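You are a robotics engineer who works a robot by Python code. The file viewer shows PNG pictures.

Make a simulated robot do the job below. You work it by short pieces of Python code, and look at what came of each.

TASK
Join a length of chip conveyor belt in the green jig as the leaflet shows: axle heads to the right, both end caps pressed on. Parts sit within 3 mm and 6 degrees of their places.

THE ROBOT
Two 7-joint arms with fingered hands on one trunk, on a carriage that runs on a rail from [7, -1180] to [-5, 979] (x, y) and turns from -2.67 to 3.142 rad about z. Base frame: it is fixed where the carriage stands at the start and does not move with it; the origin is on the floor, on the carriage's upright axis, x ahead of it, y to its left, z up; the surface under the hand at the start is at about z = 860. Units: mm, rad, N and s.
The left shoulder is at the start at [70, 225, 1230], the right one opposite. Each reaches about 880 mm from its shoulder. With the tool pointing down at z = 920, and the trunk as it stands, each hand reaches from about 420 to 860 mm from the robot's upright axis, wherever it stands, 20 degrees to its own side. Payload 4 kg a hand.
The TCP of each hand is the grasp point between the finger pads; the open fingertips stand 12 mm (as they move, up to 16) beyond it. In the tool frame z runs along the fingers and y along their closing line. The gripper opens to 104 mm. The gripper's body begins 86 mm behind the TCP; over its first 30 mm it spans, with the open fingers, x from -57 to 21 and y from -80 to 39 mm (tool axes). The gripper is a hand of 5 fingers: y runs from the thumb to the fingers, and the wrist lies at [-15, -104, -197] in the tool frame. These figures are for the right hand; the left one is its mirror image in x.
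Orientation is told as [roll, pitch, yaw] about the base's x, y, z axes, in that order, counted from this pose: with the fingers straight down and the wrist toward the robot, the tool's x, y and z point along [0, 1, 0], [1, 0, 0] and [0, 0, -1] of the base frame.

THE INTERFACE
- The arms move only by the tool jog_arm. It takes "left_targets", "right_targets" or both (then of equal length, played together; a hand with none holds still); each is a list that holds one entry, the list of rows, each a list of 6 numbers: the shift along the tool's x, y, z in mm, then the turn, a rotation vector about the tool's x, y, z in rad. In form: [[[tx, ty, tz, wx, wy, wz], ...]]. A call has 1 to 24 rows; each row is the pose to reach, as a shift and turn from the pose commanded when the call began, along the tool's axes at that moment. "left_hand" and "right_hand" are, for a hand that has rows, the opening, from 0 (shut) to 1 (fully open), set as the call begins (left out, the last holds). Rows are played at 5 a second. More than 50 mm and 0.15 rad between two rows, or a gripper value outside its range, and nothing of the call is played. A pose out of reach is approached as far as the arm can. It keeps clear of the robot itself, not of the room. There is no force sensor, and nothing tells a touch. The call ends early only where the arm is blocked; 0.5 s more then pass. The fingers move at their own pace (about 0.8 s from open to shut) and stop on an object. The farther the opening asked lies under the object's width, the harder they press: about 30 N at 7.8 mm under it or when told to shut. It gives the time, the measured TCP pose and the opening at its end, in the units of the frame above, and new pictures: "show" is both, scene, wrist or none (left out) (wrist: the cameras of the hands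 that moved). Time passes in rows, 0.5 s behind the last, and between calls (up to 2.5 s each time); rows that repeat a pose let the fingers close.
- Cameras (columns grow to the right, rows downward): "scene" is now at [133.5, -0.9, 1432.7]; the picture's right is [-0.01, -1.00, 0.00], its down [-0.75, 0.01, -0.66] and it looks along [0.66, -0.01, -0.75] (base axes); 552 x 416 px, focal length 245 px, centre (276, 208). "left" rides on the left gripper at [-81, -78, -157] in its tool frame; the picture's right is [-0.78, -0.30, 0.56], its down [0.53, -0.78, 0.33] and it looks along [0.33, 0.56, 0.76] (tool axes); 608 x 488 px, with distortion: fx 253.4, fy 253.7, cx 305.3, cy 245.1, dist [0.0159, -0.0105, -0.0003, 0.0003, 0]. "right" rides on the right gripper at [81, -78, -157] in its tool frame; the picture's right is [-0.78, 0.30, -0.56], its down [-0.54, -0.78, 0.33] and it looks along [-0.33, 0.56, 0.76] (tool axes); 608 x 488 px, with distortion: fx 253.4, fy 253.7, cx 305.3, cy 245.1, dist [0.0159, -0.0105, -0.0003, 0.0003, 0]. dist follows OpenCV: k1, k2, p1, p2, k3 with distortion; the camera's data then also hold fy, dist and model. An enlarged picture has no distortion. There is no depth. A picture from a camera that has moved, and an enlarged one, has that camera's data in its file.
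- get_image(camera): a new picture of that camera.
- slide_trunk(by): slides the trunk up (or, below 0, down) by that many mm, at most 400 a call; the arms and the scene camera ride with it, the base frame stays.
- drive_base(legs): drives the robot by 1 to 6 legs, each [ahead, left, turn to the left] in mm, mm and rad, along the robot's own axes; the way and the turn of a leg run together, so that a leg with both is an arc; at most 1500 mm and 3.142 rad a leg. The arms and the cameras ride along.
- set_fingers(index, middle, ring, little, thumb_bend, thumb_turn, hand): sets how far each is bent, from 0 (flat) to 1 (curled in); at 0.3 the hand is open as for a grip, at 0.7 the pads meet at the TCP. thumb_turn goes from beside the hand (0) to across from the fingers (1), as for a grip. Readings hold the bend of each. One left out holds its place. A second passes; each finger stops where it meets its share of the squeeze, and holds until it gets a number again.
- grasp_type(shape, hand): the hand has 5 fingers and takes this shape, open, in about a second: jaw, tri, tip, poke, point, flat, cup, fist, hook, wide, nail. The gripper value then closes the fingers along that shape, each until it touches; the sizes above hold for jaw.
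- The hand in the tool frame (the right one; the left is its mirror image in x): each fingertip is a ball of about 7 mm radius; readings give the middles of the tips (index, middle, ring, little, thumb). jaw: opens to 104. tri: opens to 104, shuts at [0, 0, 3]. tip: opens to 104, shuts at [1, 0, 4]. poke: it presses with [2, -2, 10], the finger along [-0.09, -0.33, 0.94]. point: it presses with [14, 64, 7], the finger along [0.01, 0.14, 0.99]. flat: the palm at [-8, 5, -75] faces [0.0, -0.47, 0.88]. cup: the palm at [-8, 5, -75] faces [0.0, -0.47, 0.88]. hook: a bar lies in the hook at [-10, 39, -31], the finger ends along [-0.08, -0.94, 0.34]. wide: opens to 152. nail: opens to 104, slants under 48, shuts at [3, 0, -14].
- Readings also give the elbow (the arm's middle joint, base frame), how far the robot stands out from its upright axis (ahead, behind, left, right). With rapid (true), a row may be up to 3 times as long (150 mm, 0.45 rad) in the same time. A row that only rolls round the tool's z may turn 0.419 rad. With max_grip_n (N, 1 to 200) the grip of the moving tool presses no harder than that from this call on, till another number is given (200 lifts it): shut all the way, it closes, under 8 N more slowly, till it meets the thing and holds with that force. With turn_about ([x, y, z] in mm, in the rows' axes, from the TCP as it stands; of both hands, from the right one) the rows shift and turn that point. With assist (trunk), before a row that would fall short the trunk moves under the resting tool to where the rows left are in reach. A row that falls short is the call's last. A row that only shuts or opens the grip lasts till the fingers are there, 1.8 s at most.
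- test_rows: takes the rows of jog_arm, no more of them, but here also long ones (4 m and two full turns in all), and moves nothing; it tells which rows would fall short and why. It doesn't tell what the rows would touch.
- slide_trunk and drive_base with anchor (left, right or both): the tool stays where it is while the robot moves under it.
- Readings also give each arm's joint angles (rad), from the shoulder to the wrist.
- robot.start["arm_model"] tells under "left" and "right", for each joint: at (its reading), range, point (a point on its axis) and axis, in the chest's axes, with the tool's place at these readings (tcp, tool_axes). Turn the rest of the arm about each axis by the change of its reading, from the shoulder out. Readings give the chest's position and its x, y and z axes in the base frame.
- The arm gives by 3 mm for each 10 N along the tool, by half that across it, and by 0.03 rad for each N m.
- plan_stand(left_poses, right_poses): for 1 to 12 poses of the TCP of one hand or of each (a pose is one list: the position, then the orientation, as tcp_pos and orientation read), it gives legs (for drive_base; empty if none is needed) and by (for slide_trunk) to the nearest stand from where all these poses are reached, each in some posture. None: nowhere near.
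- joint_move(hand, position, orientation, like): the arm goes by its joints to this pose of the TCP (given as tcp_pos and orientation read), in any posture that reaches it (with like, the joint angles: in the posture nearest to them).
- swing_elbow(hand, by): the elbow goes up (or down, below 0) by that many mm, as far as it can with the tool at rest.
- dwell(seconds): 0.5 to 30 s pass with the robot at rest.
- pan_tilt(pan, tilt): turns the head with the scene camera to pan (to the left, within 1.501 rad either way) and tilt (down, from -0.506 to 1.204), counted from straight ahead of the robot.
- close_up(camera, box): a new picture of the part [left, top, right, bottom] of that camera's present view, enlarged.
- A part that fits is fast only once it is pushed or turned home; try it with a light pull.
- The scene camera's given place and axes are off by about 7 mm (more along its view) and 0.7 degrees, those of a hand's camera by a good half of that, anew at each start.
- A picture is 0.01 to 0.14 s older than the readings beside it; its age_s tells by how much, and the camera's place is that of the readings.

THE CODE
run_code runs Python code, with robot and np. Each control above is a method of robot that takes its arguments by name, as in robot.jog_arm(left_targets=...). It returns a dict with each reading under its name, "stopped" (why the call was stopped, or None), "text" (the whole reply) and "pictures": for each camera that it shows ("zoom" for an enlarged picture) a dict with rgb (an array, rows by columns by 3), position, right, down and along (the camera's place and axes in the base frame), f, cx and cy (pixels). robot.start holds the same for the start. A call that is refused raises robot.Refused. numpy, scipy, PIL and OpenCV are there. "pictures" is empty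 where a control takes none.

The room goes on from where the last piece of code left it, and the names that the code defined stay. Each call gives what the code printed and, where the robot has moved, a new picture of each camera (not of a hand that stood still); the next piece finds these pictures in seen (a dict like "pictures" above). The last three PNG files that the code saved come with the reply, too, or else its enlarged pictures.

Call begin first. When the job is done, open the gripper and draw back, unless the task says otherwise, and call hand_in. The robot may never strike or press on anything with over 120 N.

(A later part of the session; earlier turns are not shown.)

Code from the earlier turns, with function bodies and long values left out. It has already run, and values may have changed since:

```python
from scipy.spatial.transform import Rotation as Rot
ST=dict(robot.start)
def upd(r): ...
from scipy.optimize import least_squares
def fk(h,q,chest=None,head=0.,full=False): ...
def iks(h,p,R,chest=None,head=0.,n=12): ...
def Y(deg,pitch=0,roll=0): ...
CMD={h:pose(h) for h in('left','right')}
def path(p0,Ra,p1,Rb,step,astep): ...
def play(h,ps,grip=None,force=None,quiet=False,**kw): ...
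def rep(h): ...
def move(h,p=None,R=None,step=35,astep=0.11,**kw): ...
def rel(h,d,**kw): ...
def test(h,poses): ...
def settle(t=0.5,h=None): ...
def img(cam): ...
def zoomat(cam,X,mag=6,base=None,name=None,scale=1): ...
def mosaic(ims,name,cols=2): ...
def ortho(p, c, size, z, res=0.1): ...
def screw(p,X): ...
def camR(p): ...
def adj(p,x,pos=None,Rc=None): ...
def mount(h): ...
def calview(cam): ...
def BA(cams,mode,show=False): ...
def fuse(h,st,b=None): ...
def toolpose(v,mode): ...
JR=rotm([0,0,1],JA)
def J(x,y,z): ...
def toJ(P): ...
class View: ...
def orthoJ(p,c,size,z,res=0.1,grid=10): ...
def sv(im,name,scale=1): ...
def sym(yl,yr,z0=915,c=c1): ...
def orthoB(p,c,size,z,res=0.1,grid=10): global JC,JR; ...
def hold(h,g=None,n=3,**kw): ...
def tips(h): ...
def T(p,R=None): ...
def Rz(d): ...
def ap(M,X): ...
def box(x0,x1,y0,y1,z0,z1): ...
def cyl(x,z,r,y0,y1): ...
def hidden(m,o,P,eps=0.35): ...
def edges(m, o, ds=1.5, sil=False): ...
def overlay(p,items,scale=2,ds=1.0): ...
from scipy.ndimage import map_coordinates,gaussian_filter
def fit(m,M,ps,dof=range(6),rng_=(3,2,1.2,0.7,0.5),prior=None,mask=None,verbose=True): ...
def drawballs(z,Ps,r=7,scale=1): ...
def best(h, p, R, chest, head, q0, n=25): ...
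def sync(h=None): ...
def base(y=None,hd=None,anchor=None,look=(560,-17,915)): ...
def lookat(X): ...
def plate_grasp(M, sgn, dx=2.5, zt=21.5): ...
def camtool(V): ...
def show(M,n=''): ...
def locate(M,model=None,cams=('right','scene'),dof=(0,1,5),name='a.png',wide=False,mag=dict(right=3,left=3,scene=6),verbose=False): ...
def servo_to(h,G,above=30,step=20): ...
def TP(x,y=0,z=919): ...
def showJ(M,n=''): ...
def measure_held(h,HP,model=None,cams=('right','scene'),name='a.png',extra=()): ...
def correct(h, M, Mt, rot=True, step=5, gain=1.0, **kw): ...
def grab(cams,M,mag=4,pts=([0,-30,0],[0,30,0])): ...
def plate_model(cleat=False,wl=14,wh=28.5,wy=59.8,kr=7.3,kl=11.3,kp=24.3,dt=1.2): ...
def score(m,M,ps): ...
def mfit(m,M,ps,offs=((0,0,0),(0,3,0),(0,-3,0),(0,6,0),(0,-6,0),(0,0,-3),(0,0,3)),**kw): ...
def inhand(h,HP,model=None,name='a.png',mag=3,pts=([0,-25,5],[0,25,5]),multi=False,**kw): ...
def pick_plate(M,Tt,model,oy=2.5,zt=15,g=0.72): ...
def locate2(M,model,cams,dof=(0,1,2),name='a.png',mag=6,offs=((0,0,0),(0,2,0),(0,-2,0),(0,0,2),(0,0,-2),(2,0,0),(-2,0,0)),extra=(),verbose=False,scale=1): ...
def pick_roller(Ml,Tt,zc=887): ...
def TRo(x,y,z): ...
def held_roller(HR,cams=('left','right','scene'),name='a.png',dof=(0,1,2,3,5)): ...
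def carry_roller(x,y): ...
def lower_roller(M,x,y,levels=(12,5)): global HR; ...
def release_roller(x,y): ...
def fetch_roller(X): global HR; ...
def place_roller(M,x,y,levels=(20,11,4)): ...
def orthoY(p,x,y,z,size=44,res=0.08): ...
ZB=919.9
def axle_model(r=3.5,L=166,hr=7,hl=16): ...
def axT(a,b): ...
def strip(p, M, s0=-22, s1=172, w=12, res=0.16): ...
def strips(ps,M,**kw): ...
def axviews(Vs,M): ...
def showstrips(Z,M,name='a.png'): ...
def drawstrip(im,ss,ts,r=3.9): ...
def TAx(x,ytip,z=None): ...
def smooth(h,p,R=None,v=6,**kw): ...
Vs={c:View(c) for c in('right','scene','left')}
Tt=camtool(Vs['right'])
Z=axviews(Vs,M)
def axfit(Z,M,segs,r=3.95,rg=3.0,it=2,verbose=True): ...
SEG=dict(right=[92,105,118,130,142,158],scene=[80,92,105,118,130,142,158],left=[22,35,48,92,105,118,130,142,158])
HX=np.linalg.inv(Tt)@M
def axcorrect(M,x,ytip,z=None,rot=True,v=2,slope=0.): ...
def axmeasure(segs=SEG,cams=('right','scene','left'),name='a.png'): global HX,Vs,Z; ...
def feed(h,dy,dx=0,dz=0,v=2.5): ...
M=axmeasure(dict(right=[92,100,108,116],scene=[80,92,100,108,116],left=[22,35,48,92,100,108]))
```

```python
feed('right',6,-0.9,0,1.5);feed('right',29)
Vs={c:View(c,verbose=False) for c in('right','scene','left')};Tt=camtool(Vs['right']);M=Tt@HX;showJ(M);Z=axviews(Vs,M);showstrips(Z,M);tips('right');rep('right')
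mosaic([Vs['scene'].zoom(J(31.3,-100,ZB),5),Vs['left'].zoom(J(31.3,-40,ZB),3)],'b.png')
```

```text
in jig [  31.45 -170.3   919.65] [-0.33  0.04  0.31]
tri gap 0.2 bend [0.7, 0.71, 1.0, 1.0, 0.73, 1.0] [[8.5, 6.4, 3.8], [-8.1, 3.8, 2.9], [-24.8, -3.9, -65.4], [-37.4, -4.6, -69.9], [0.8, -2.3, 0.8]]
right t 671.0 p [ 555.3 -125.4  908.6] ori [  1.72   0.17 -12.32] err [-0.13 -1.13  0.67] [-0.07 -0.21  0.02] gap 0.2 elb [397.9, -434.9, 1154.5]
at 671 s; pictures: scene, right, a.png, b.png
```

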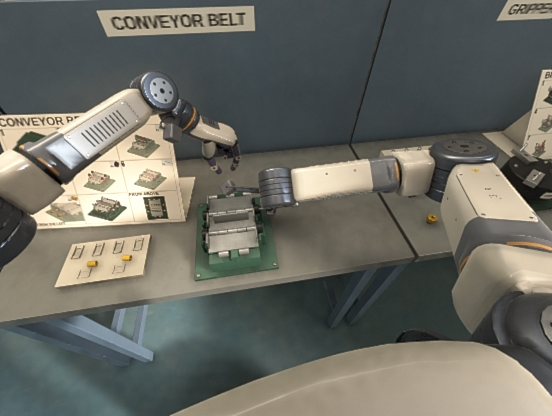

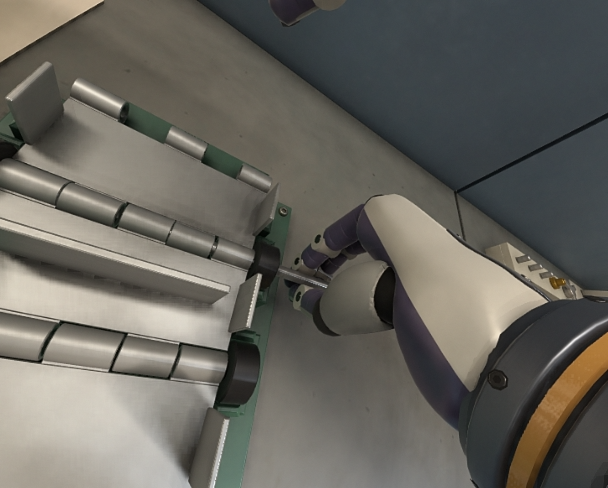

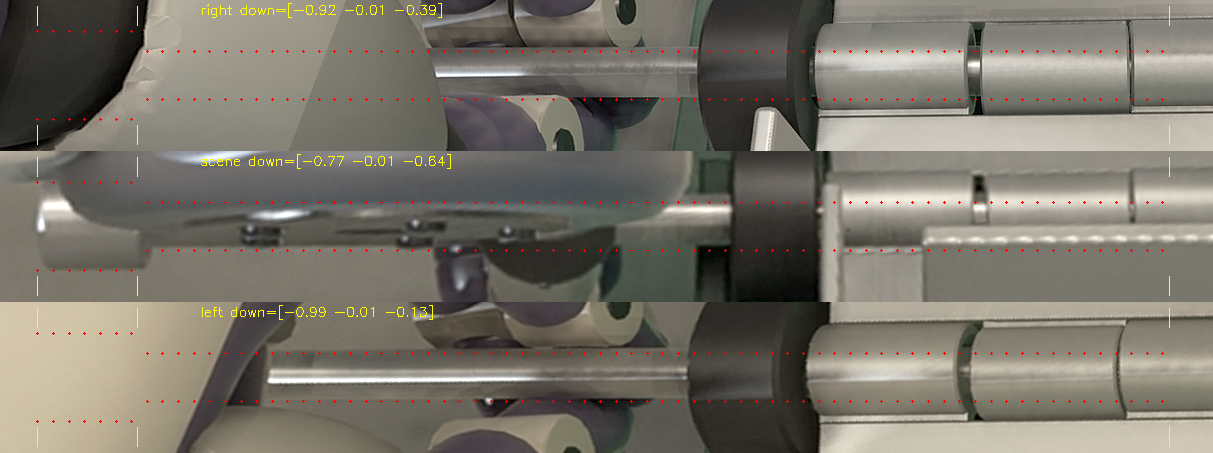

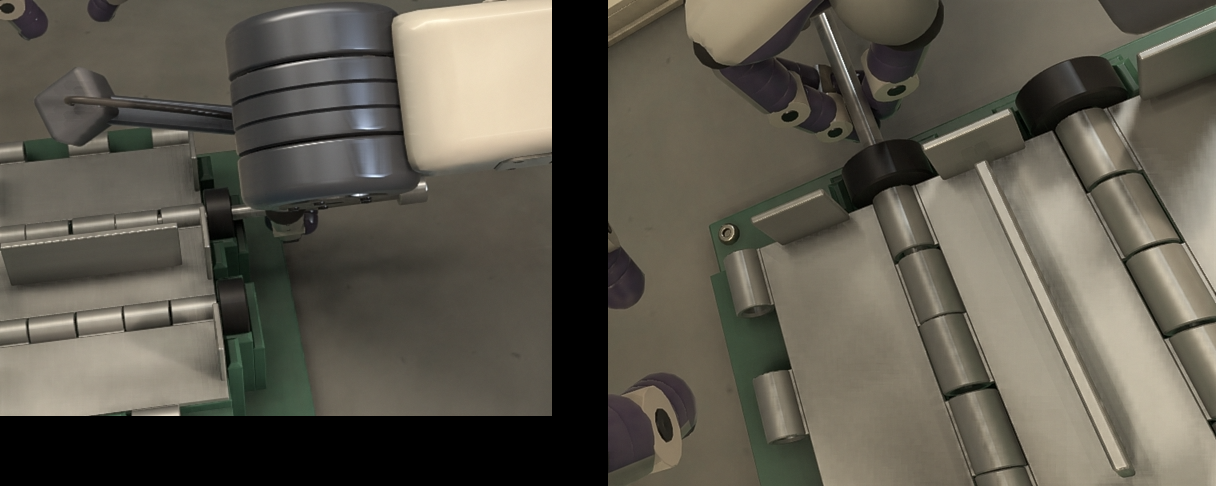

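```python
hold('right',0.3,5);rel('right',[0,-3,45],step=6,quiet=True)
move('right',J(30,-225,960),Y(0.4),step=15,quiet=True)
hold('right',0.02,5,force=8);tips('right')
Vs={c:View(c,verbose=False) for c in('right','scene','left')};M=TAx(31.5,-3.3);Z=axviews(Vs,M);showstrips(Z,M)
mosaic([Vs['scene'].zoom(J(31.3,-100,ZB),5),Vs['right'].zoom(J(31.3,-130,ZB),2.5)],'b.png')
```

```text
tri gap 1.3 bend [0.68, 0.7, 0.95, 0.96, 0.69, 1.0] [[8.8, 7.8, 4.3], [-9.0, 8.4, 3.9], [-25.3, -7.1, -55.4], [-36.6, -7.8, -62.3], [-0.6, -9.1, 3.1]]
at 679 s; pictures: scene, right, a.png, b.png
```

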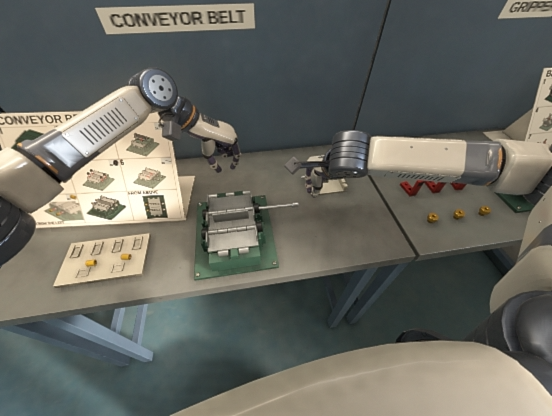

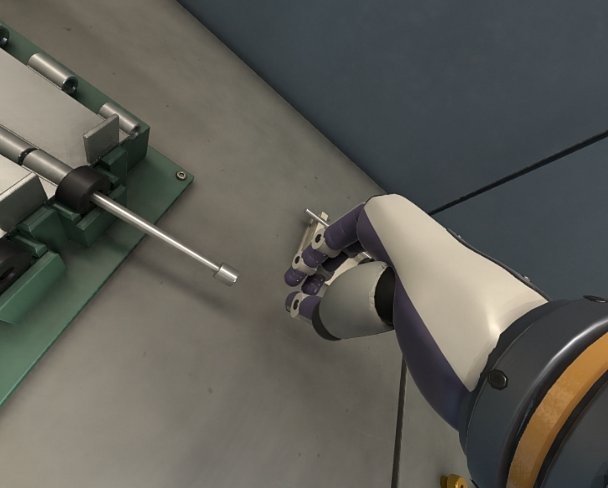

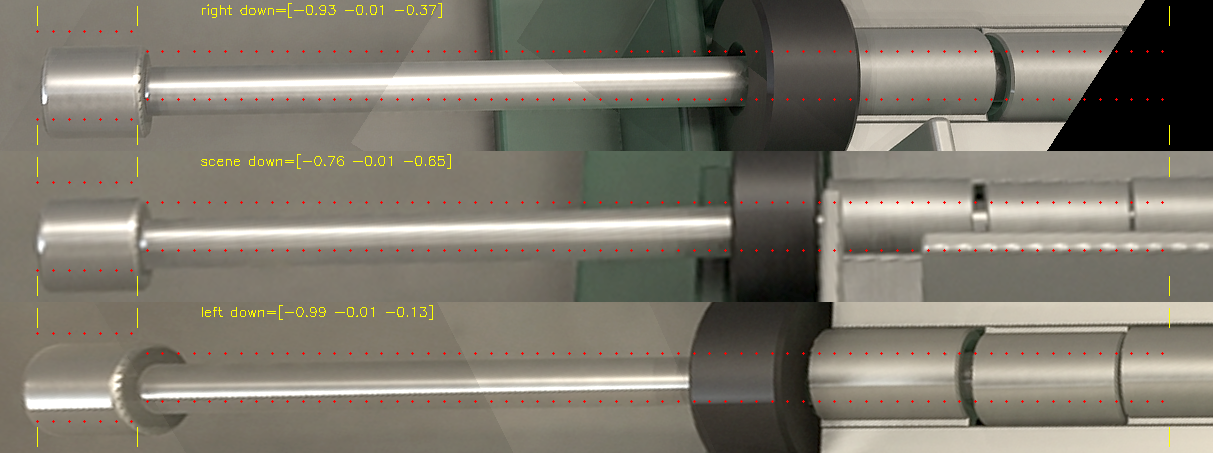

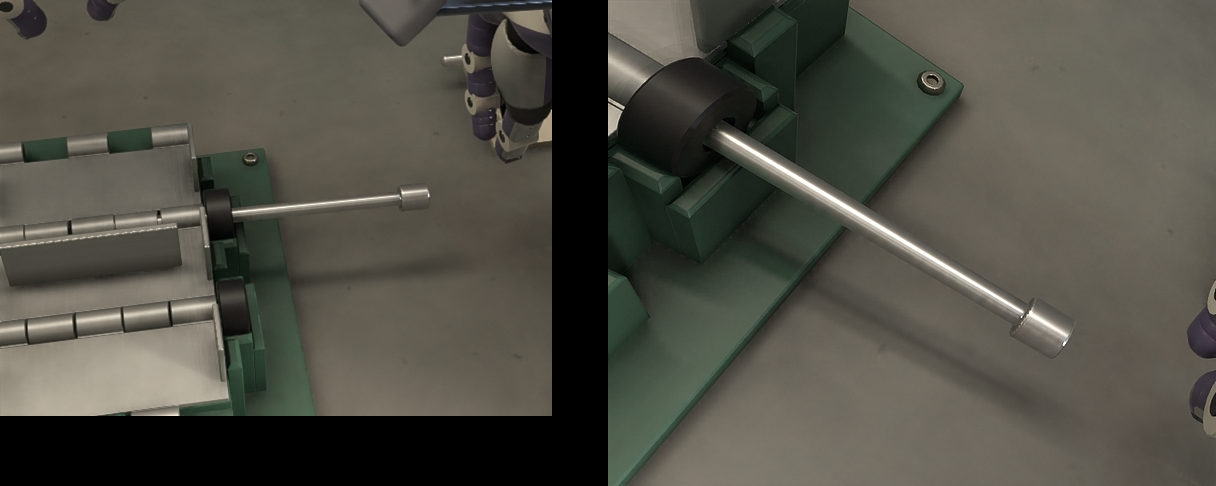

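```python
move('left',[560,120,1050],Y(-70),quiet=True)
upd(robot.grasp_type(shape='poke',hand='right'));tips('right')
RP=Y(10,0,45)
def tipto(h,P_,R,i=0): return np.array(P_)-R@np.array(ST[h+'_fingertips'][i])
print(RP@[-0.09,-0.33,0.94])
test('right',[(tipto('right',J(30,-215,950),RP),RP),(tipto('right',J(30,-205,918),RP),RP),(tipto('right',J(31.5,-98,920),RP),RP)])
for R_ in(RP,Y(15,0,55)):
    r=best('right',tipto('right',J(30,-205,918),R_),R_,np.array(ST['chest position']),ST['robot x, y, heading'][2],ST['right_joint angles']);print(r,fk('right',r[0],full=True)[2][5:])
```

```text
poke gap 0.2 bend [0.66, 0.9, 0.92, 0.92, 1.0, 0.95] [[1.2, 6.9, 5.4], [-9.9, -2.9, -42.5], [-24.6, -7.1, -50.1], [-39.0, -8.5, -54.6], [9.5, 0.9, -37.8]]
[-0.43  0.53 -0.73]
every row is in reach
right fingertips at the last pose, as now bent (base frame): [[560.0, -115.0, 921.0], [556.0, -157.0, 947.0], [556.0, -174.0, 941.0], [557.0, -187.0, 935.0], [558.0, -140.0, 958.0]]
(array([ 0.84,  1.35, -1.26,  1.87,  1.87, -0.31,  0.36]), np.float64(0.6399641270842926), array([ 239.66, -577.3 , 1163.2 ])) [[ 476.07 -394.46 1050.03]
 [ 503.3  -358.22 1018.92]]
(array([ 0.17,  1.09, -0.39,  1.72,  2.  , -0.68,  0.07]), np.float64(0.794665769079224), array([ 208.65, -553.03, 1062.86])) [[ 496.62 -420.91 1021.12]
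 [ 519.31 -377.66  995.88]]
at 682 s; pictures: scene, left
```

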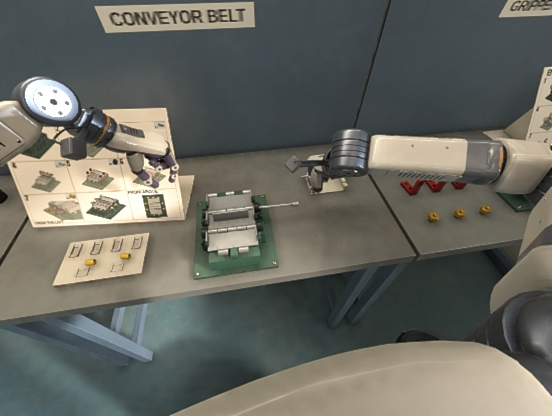

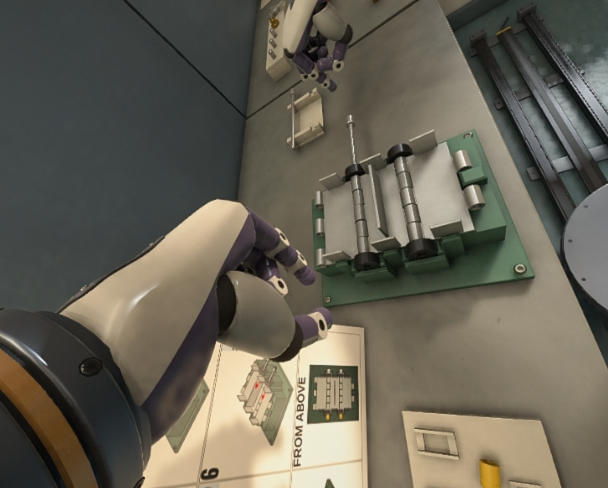

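```python
RP=Y(-20,0,55);print(RP@[-0.09,-0.33,0.94])
test('right',[(tipto('right',J(30,-225,960),RP),RP),(tipto('right',J(30,-205,918),RP),RP),(tipto('right',J(31.5,-98,920),RP),RP),(tipto('right',J(-31.5,-98,920),RP),RP)])
move('right',tipto('right',J(30,-225,965),RP),RP,astep=0.09)
move('right',tipto('right',J(29.8,-203,917.3),RP),step=10);settle();print(ST['right_joint angles'])
def tippos(h,V=None,i=0):
    Tt=camtool(V) if V else T(*fuse(h,ST,img(h)));return ap(Tt,ST[h+'_fingertips'][i])
Vs={c:View(c) for c in('right','scene','left')};Pt=tippos('right',Vs['right']);print(toJ(Pt))
mosaic([drawballs(V.zoom(J(30,-190,917),6 if c!='scene' else 10),[Pt],6.5) for c,V in Vs.items()],'a.png')
```

```text
[-0.06  0.79 -0.61]
every row is in reach
right fingertips at the last pose, as now bent (base frame): [[497.0, -115.0, 921.0], [471.0, -153.0, 939.0], [463.0, -167.0, 931.0], [457.0, -178.0, 922.0], [481.0, -142.0, 953.0]]
right t 685.4 p [ 551.  -242.8  967.8] ori [ 55.     0.17 -19.94] err [-0.37  1.33  0.69] [0.06 0.16 0.06] gap 0.2 elb [207.2, -592.9, 1196.7]
right t 687.0 p [ 555.8 -223.6  917.9] ori [ 55.06   0.17 -20.23] err [-1.41 -0.38  1.45] [ 0.12  0.14 -0.23] gap 0.2 elb [235.2, -578.6, 1165.7]
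[0.801, 1.354, -1.443, 2.089, -0.297, -0.478, 2.803]
right no screws
scene screws [0, 1, 2, 3] corr [-0.16  1.01  0.19  1.62  0.45  0.01] res [-0.04 -0.01 -0.04 -0.01  0.05 -0.06  0.02  0.07]
left screws [0, 2, 3] corr [ 0.35 -0.45 -0.42 -1.8  -0.25  1.81] res [-0.06  0.18 -0.14 -0.12  0.22 -0.1 ]
[  28.06 -203.12  918.78]
at 687 s; pictures: scene, right, a.png
```

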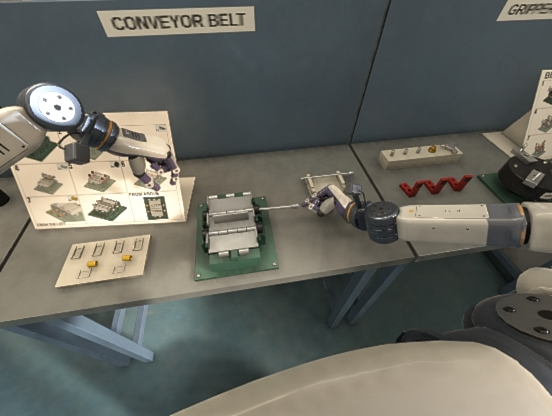

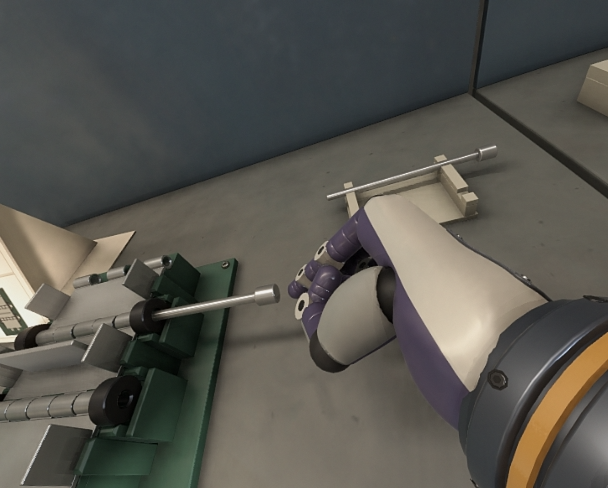

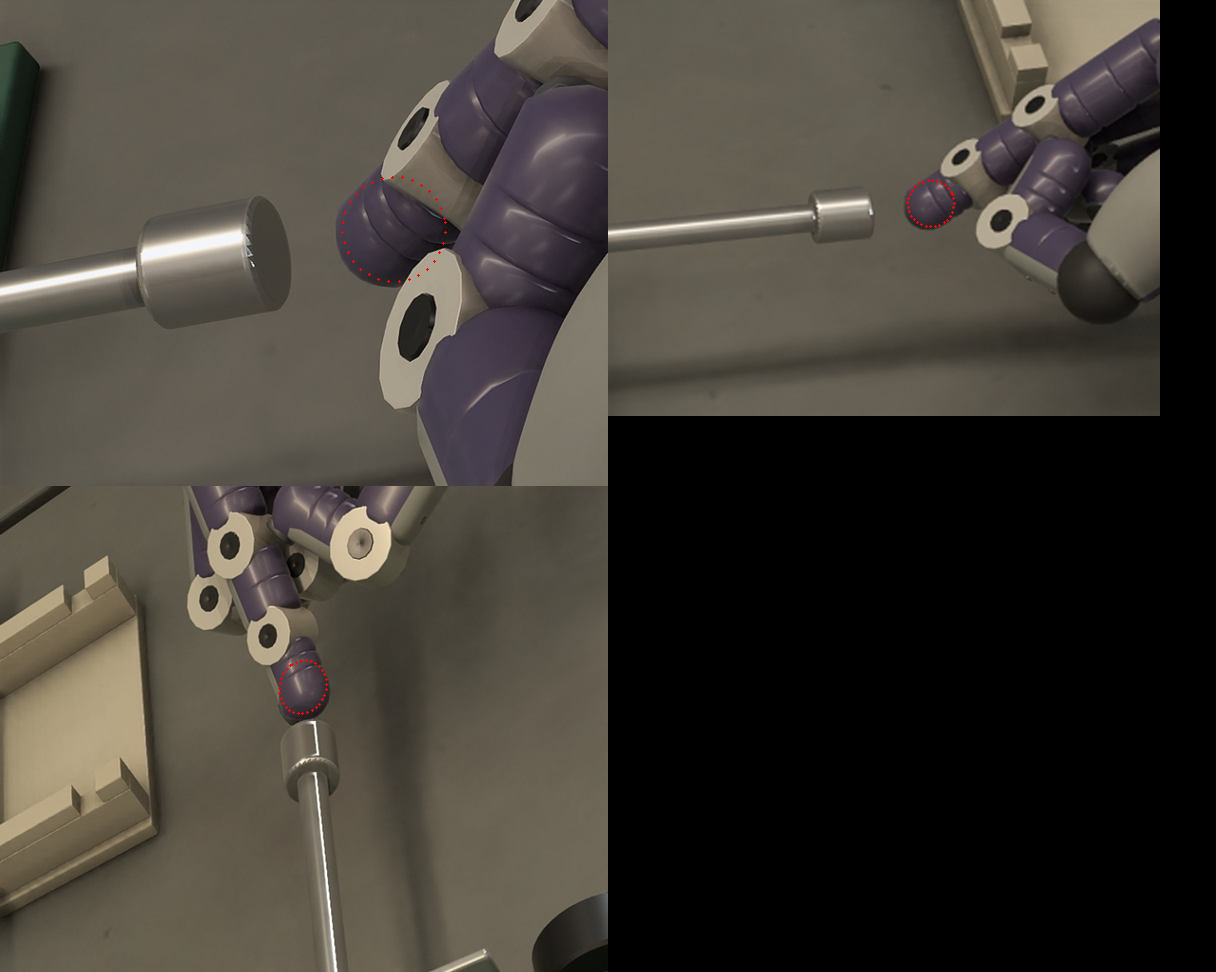

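```python
def push(h,d,n,lim=2.5,i=0):
    # n equal steps along d (jig axes); stops if the fingertip lags by more than lim
    u=JR@np.array(d,float);e=u/np.linalg.norm(u);t0=np.array(ST[h+'_fingertips'][i]);p,R=fuse(h,ST,img(h));off=p-CMD[h][0];out=[]
    for k in range(n):
        r=move(h,CMD[h][0]+u/n,step=np.linalg.norm(u)/n/2+0.01,quiet=True)
        p,R=fuse(h,ST,img(h));lag=-((p-CMD[h][0]-off)@e);fl=-((R@(np.array(ST[h+'_fingertips'][i])-t0))@e);out.append((round(lag,1),round(fl,1)))
        if r.get('bad') or lag+fl>lim: print('stopped at step',k+1);break
    print([(float(a),float(b)) for a,b in out],'tip',toJ(ap(T(p,R),ST[h+'_fingertips'][i])),ST[h+'_joint angles'])
feed('right',8,1.6,-1.0)
push('right',[1,40,1.2],10)
Vs={c:View(c,verbose=False) for c in('right','scene','left')}
mosaic([Vs['scene'].zoom(J(31.3,-60,ZB),5),Vs['left'].zoom(J(31.3,-20,ZB),3),Vs['right'].zoom(J(31.3,-110,ZB),3)],'a.png')
```

```text
[(0.5, -0.0), (-0.1, -0.6), (0.5, -0.6), (0.6, 0.3), (-0.3, 0.3), (0.1, 0.5), (-0.4, 0.5), (0.8, 0.5), (-0.2, 0.5), (-0.4, 0.5)] tip [  32.55 -154.69  919.14] [0.833, 1.229, -1.449, 2.105, -0.195, -0.611, 2.691]
at 697 s; pictures: scene, right, a.png
```

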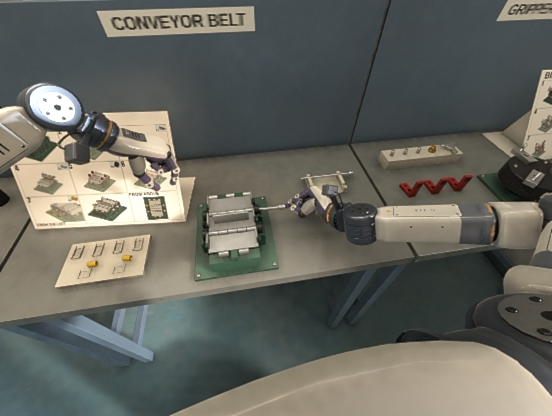

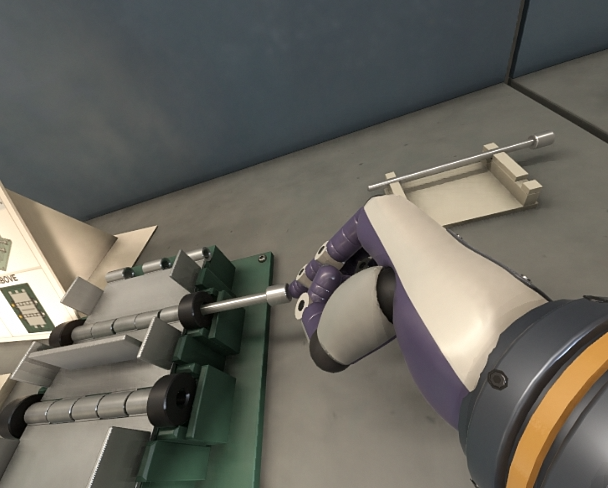

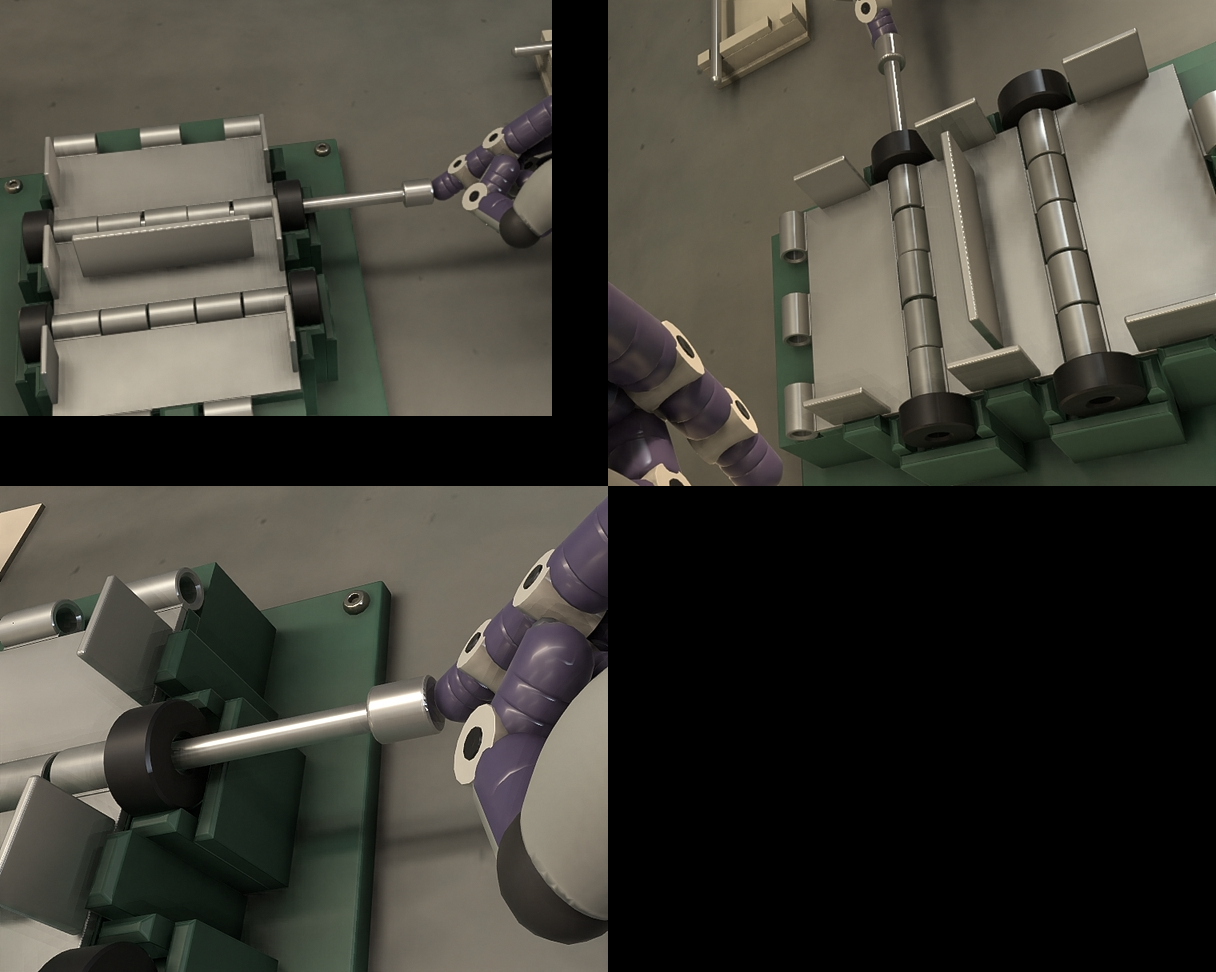

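```python
push('right',[-0.6,24,0.3],6)
push('right',[0,8,0],4)
def look3(x,name='a.png'):
    Vs={c:View(c,verbose=False) for c in('right','scene','left')}
    mosaic([Vs['scene'].zoom(J(x,-20,ZB),5),Vs['left'].zoom(J(x,68,ZB),6),Vs['right'].zoom(J(x,-90,ZB),4),Vs['scene'].zoom(J(x,68,ZB),12)],name);return Vs
Vs=look3(31.5)
```

```text
[(-0.6, -0.0), (0.2, -0.0), (-0.2, -0.0), (0.2, -0.0), (1.6, -0.0), (2.3, -0.0)] tip [  32.42 -132.99  918.23] [0.838, 1.171, -1.447, 2.11, -0.169, -0.67, 2.658]
[(-0.4, -0.0), (-0.8, -0.0), (-1.7, -0.0), (-1.5, -0.0)] tip [  31.65 -123.47  919.5 ] [0.84, 1.15, -1.447, 2.117, -0.161, -0.698, 2.646]
at 704 s; pictures: scene, right, a.png
```

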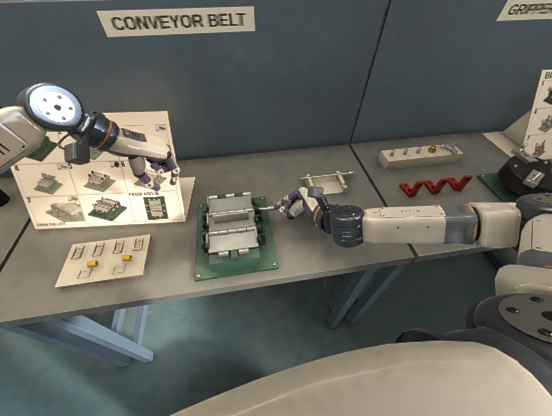

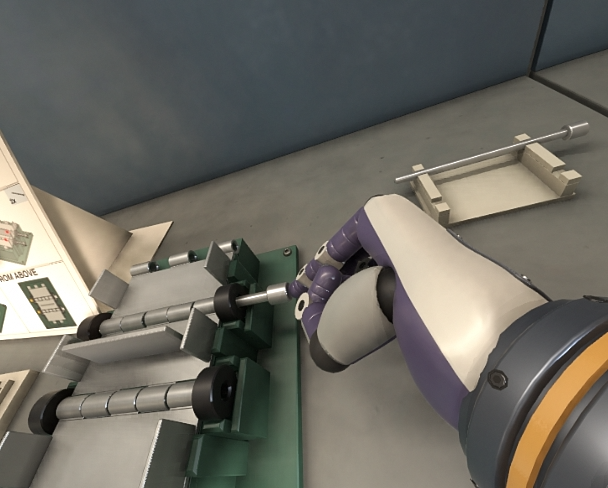

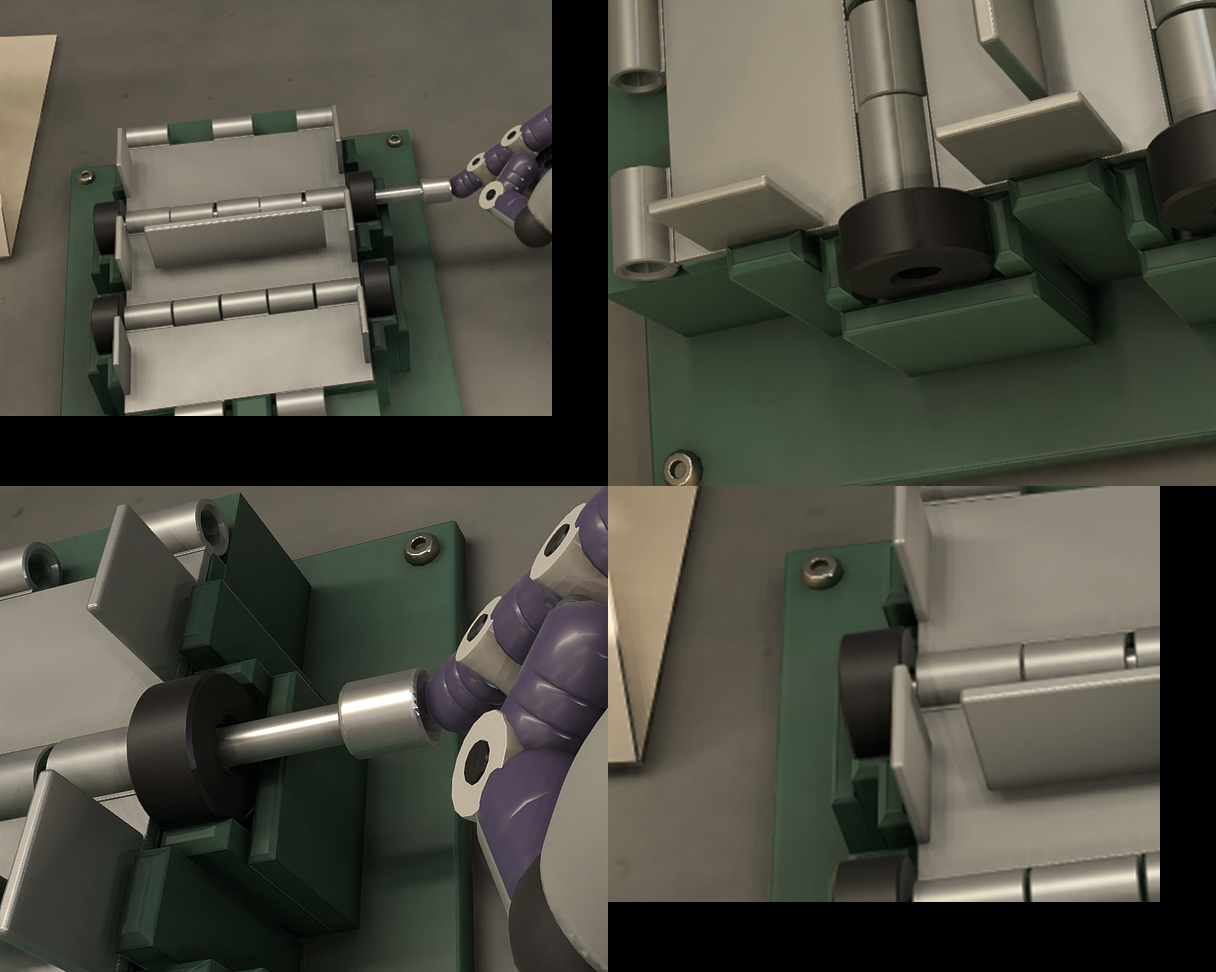

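```python
push('right',[0,24,0.3],8,lim=3)
Vs=look3(31.5)
Z=axviews(Vs,TAx(31.5,167-74.6));showstrips(Z,TAx(31.5,167-74.6),'b.png')
```

```text
[(1.1, -0.0), (0.5, -0.0), (0.2, -0.0), (0.6, -0.0), (0.4, -0.0), (-0.5, -0.0), (-1.1, -0.0), (0.0, -0.0)] tip [ 32.45 -99.47 918.28] [0.871, 1.079, -1.475, 2.108, -0.145, -0.761, 2.634]
at 711 s; pictures: scene, right, a.png, b.png
```

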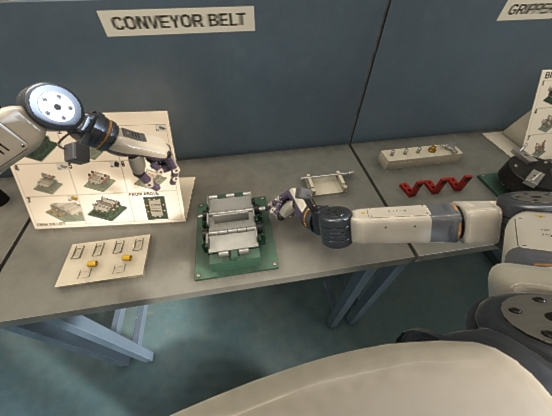

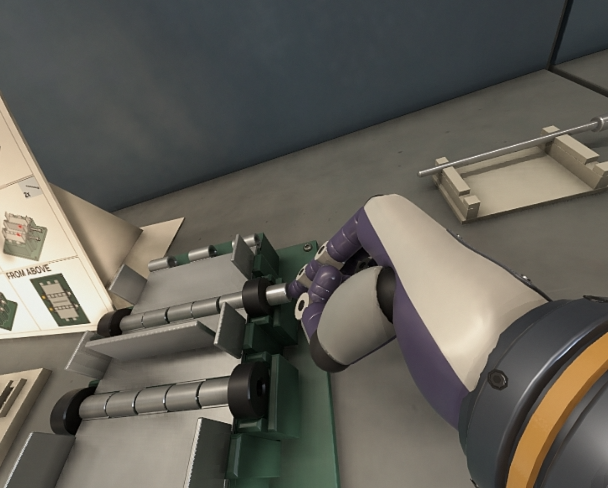

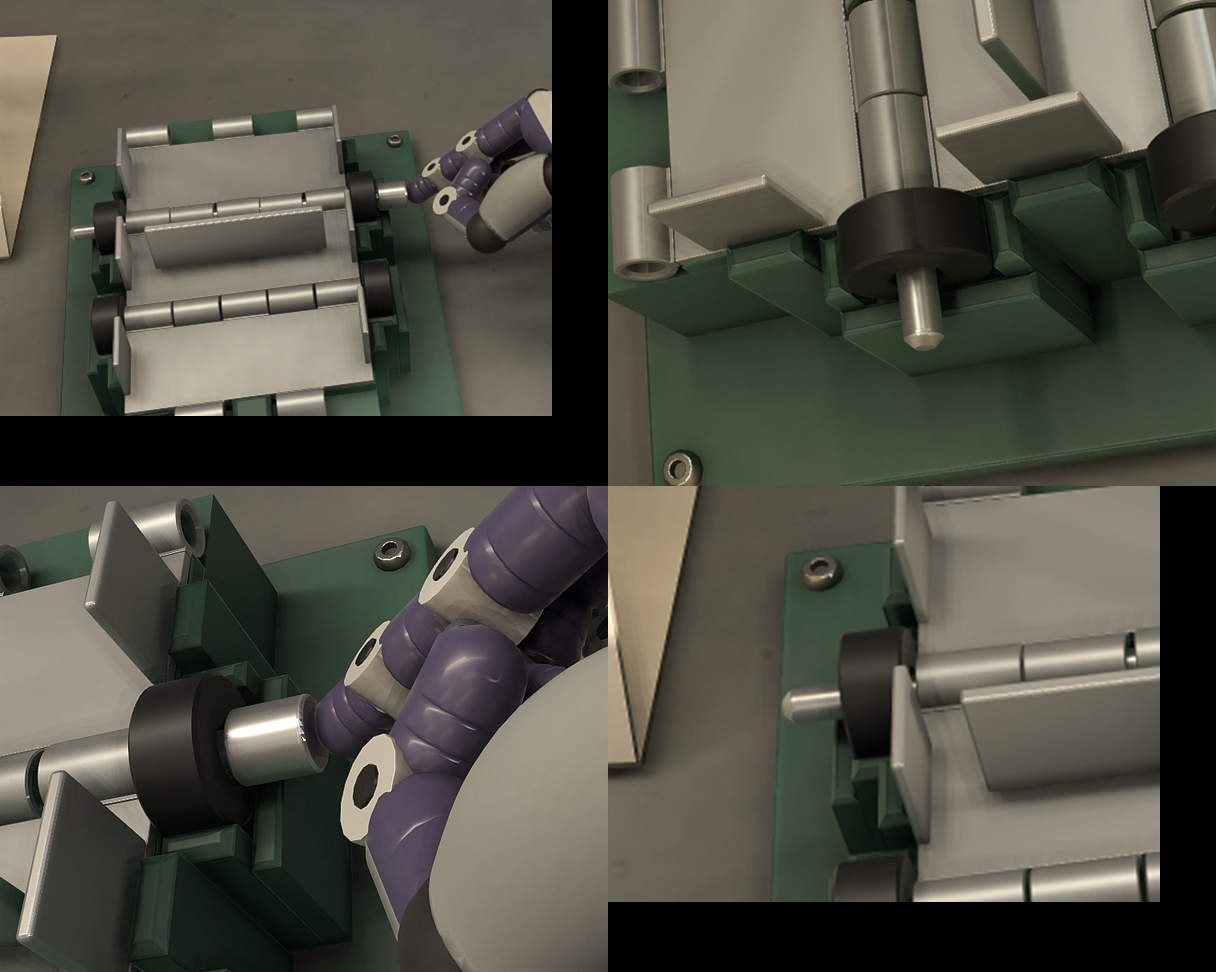

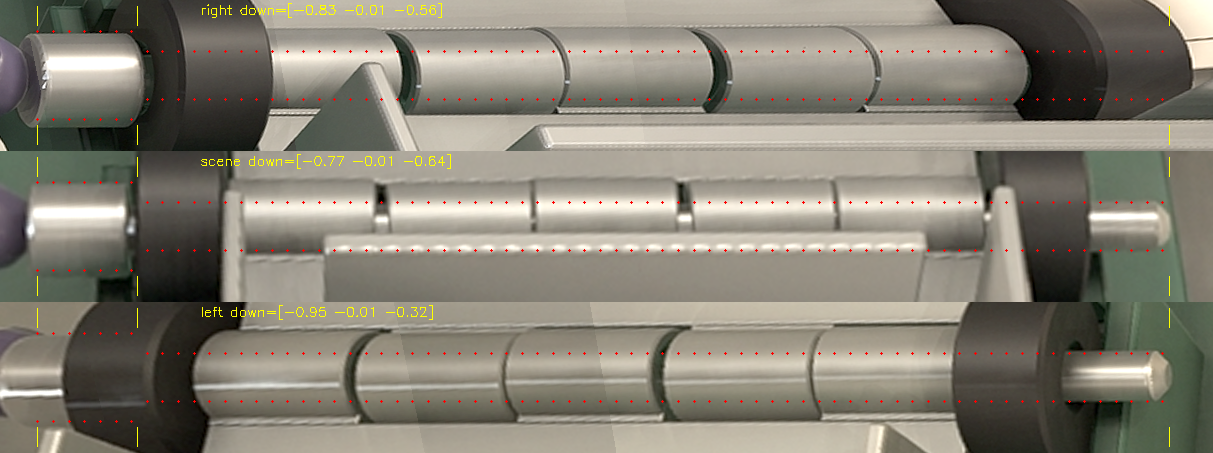

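```python
HX1=HX.copy()
feed('right',1.8,v=1)
sv(View('scene',verbose=False).zoom(J(31.5,-75,ZB),14),'b.png')
feed('right',-25,v=8);rel('right',[0,-30,60],quiet=True)
move('right',[640,-330,990],Y(-10),astep=0.09,quiet=True)
upd(robot.grasp_type(shape='tri',hand='right'))
X2=T([699.2,-411.7,885],Rz(0.1))
lookat((640,-290,890))
move('right',[697,-351,928],Y(-12.3),grip=0.24,step=15);settle();tips('right');print(ST['right_joint angles']);show(HX1)
Vs={c:View(c) for c in('right','scene')};Z=axviews(Vs,X2);showstrips(Z,X2)
```

```text
right t 721.8 p [ 699.5 -352.   929.1] ori [  0.17   0.17 -12.2 ] err [ 2.5 -1.   1.1] [0.2  0.13 0.1 ] gap 26.9 elb [335.8, -522.2, 1195.7]
tri gap 24.8 bend [0.6, 0.6, 0.95, 0.96, 0.6, 1.0] [[8.7, 18.8, 4.4], [-8.3, 19.4, 4.2], [-25.2, -7.2, -55.5], [-35.7, -8.5, -61.7], [-0.4, -21.1, 3.6]]
[1.442, 1.073, -1.676, 1.552, 0.929, -0.988, 1.115]
 [-59.22  18.54 -12.55] [177.97  -0.19  77.04]
right no screws
scene screws [0, 1, 2, 3] corr [0.13 0.46 0.23 1.46 0.22 0.32] res [-0.04 -0.03 -0.02  0.02  0.03 -0.07  0.03  0.08]
at 722 s; pictures: scene, right, b.png, a.png
```

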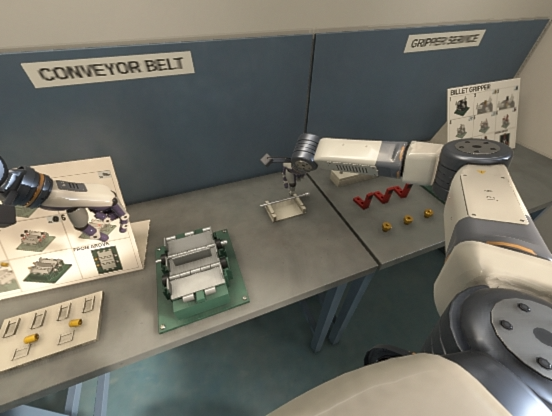

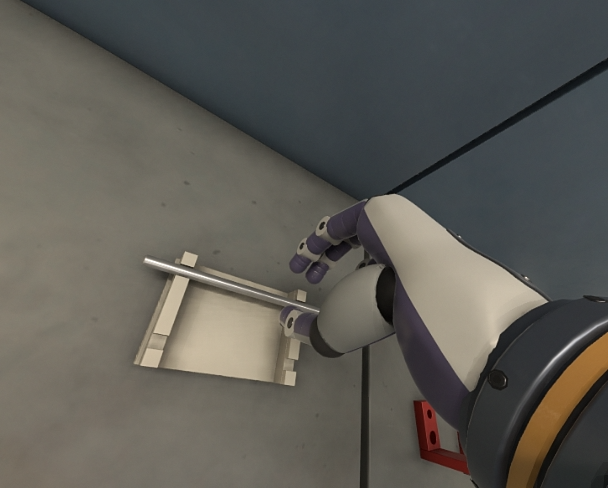

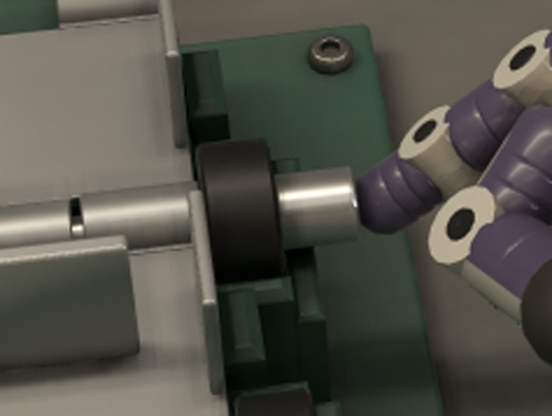

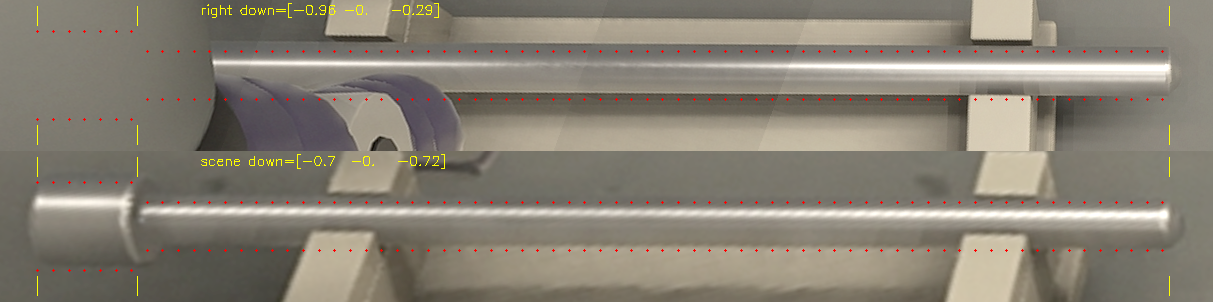

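```python
Tt=camtool(Vs['right']);X2=T([700.2,-411.7,885],Rz(0.3))
tgt=np.array([698.5,-350.2,878.8]);d=tgt-Tt[:3,3];print(d)
rel('right',d*[1,1,0],quiet=True);rel('right',d*[0,0,1],step=6,quiet=True)
hold('right',0.1,4,force=8);tips('right')
hold('right',0.0,8,force=8);tips('right');rep('right')
smooth('right',CMD['right'][0]+[0,0,12],v=2);settle(1.5);tips('right')
HX=HX1.copy()
Vs={c:View(c,verbose=False) for c in('right','scene')};Tt=camtool(Vs['right']);M=Tt@HX;Z=axviews(Vs,M);showstrips(Z,M)
mosaic([Vs['right'].zoom(Tt[:3,3],4),Vs['scene'].zoom(Tt[:3,3],6)],'b.png')
```

```text
[ -0.32   1.4  -49.94]
tri gap 10.3 bend [0.65, 0.65, 0.95, 0.96, 0.65, 1.0] [[8.7, 13.1, 3.9], [-7.8, 12.5, 4.1], [-25.0, -7.0, -54.5], [-35.7, -8.5, -61.7], [-0.2, -13.1, 2.6]]
tri gap 0.1 bend [0.71, 0.71, 1.0, 1.0, 0.71, 1.0] [[7.1, 5.7, 3.5], [-9.3, 5.0, 4.9], [-25.5, -5.1, -65.0], [-37.6, -6.0, -69.6], [-0.3, -4.8, 2.0]]
right t 728.6 p [ 696.5 -350.2  878.3] ori [  0.17   0.06 -12.2 ] err [-0.18 -0.6   0.24] [0.18 0.02 0.1 ] gap 0.1 elb [343.3, -515.5, 1175.4]
right t 730.9 p [ 695.9 -351.1  890.9] ori [  0.17   0.06 -12.09] err [-0.78 -1.5   0.84] [0.18 0.02 0.21] gap 0.1 elb [336.6, -518.7, 1180.4]
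tri gap 0.1 bend [0.7, 0.71, 1.0, 1.0, 0.7, 1.0] [[8.3, 3.8, 3.9], [-8.2, 3.0, 2.8], [-24.3, -4.1, -65.5], [-37.6, -6.0, -69.6], [-0.8, -3.7, 2.0]]
at 732 s; pictures: scene, right, a.png, b.png
```

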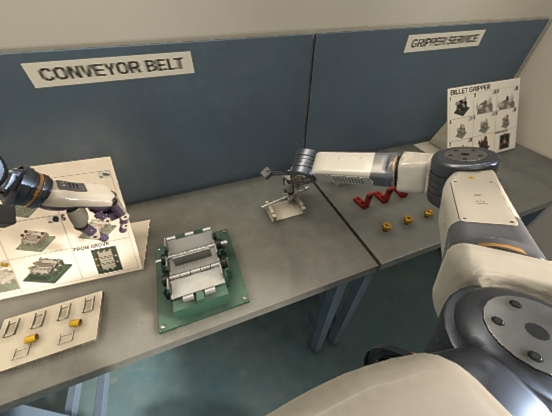

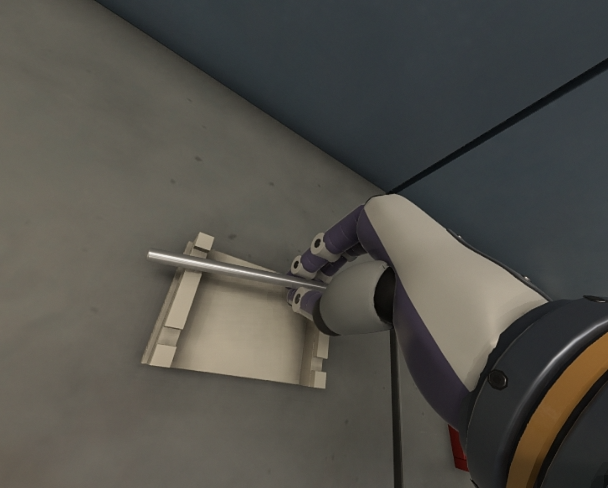

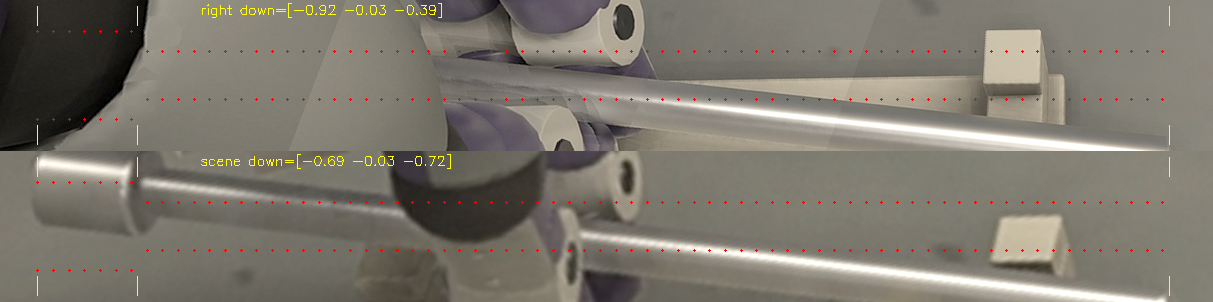

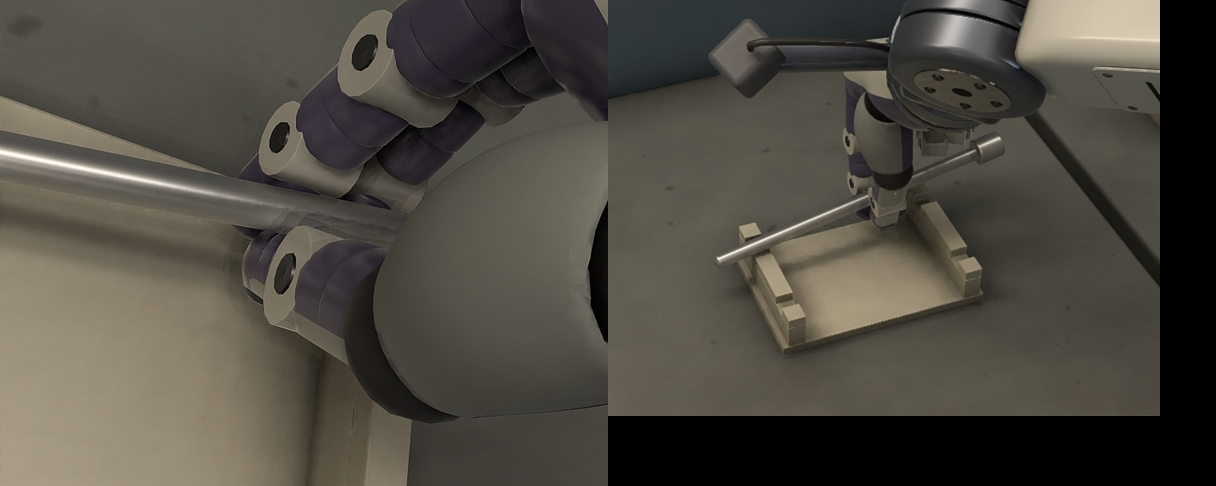

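```python
a=ap(M,[5.9,0,-0.3]);b=ap(M,[-11.1,150,-5.3]);M=axT(a,b);HX=np.linalg.inv(Tt)@M
smooth('right',CMD['right'][0]+[0,0,10],v=2,quiet=True);settle(2)
M=axmeasure(dict(right=[92,105,118,130,142,158],scene=[10,25,80,92,105,118,130,142,158]),('right','scene'));show(HX);tips('right')
```

```text
res [ 0.  -0.7 -1.3  0.7  0.1 -0.6  0.  -0.  -0.2  0.   0.4  0.1 -0.3  0.  -0.2]
axle head [ 168.11 -395.16  925.04] tip [ 165.25 -231.29  892.95] slope -11.08 yaw 0.98
 [-60.07  15.02 -24.3 ] [168.73  -0.1   76.42]
tri gap 0.1 bend [0.7, 0.71, 1.0, 1.0, 0.7, 1.0] [[8.3, 3.8, 3.9], [-8.2, 3.0, 2.8], [-24.3, -4.1, -65.5], [-37.6, -6.0, -69.6], [-0.8, -3.7, 2.0]]
at 736 s; pictures: scene, right, a.png
```

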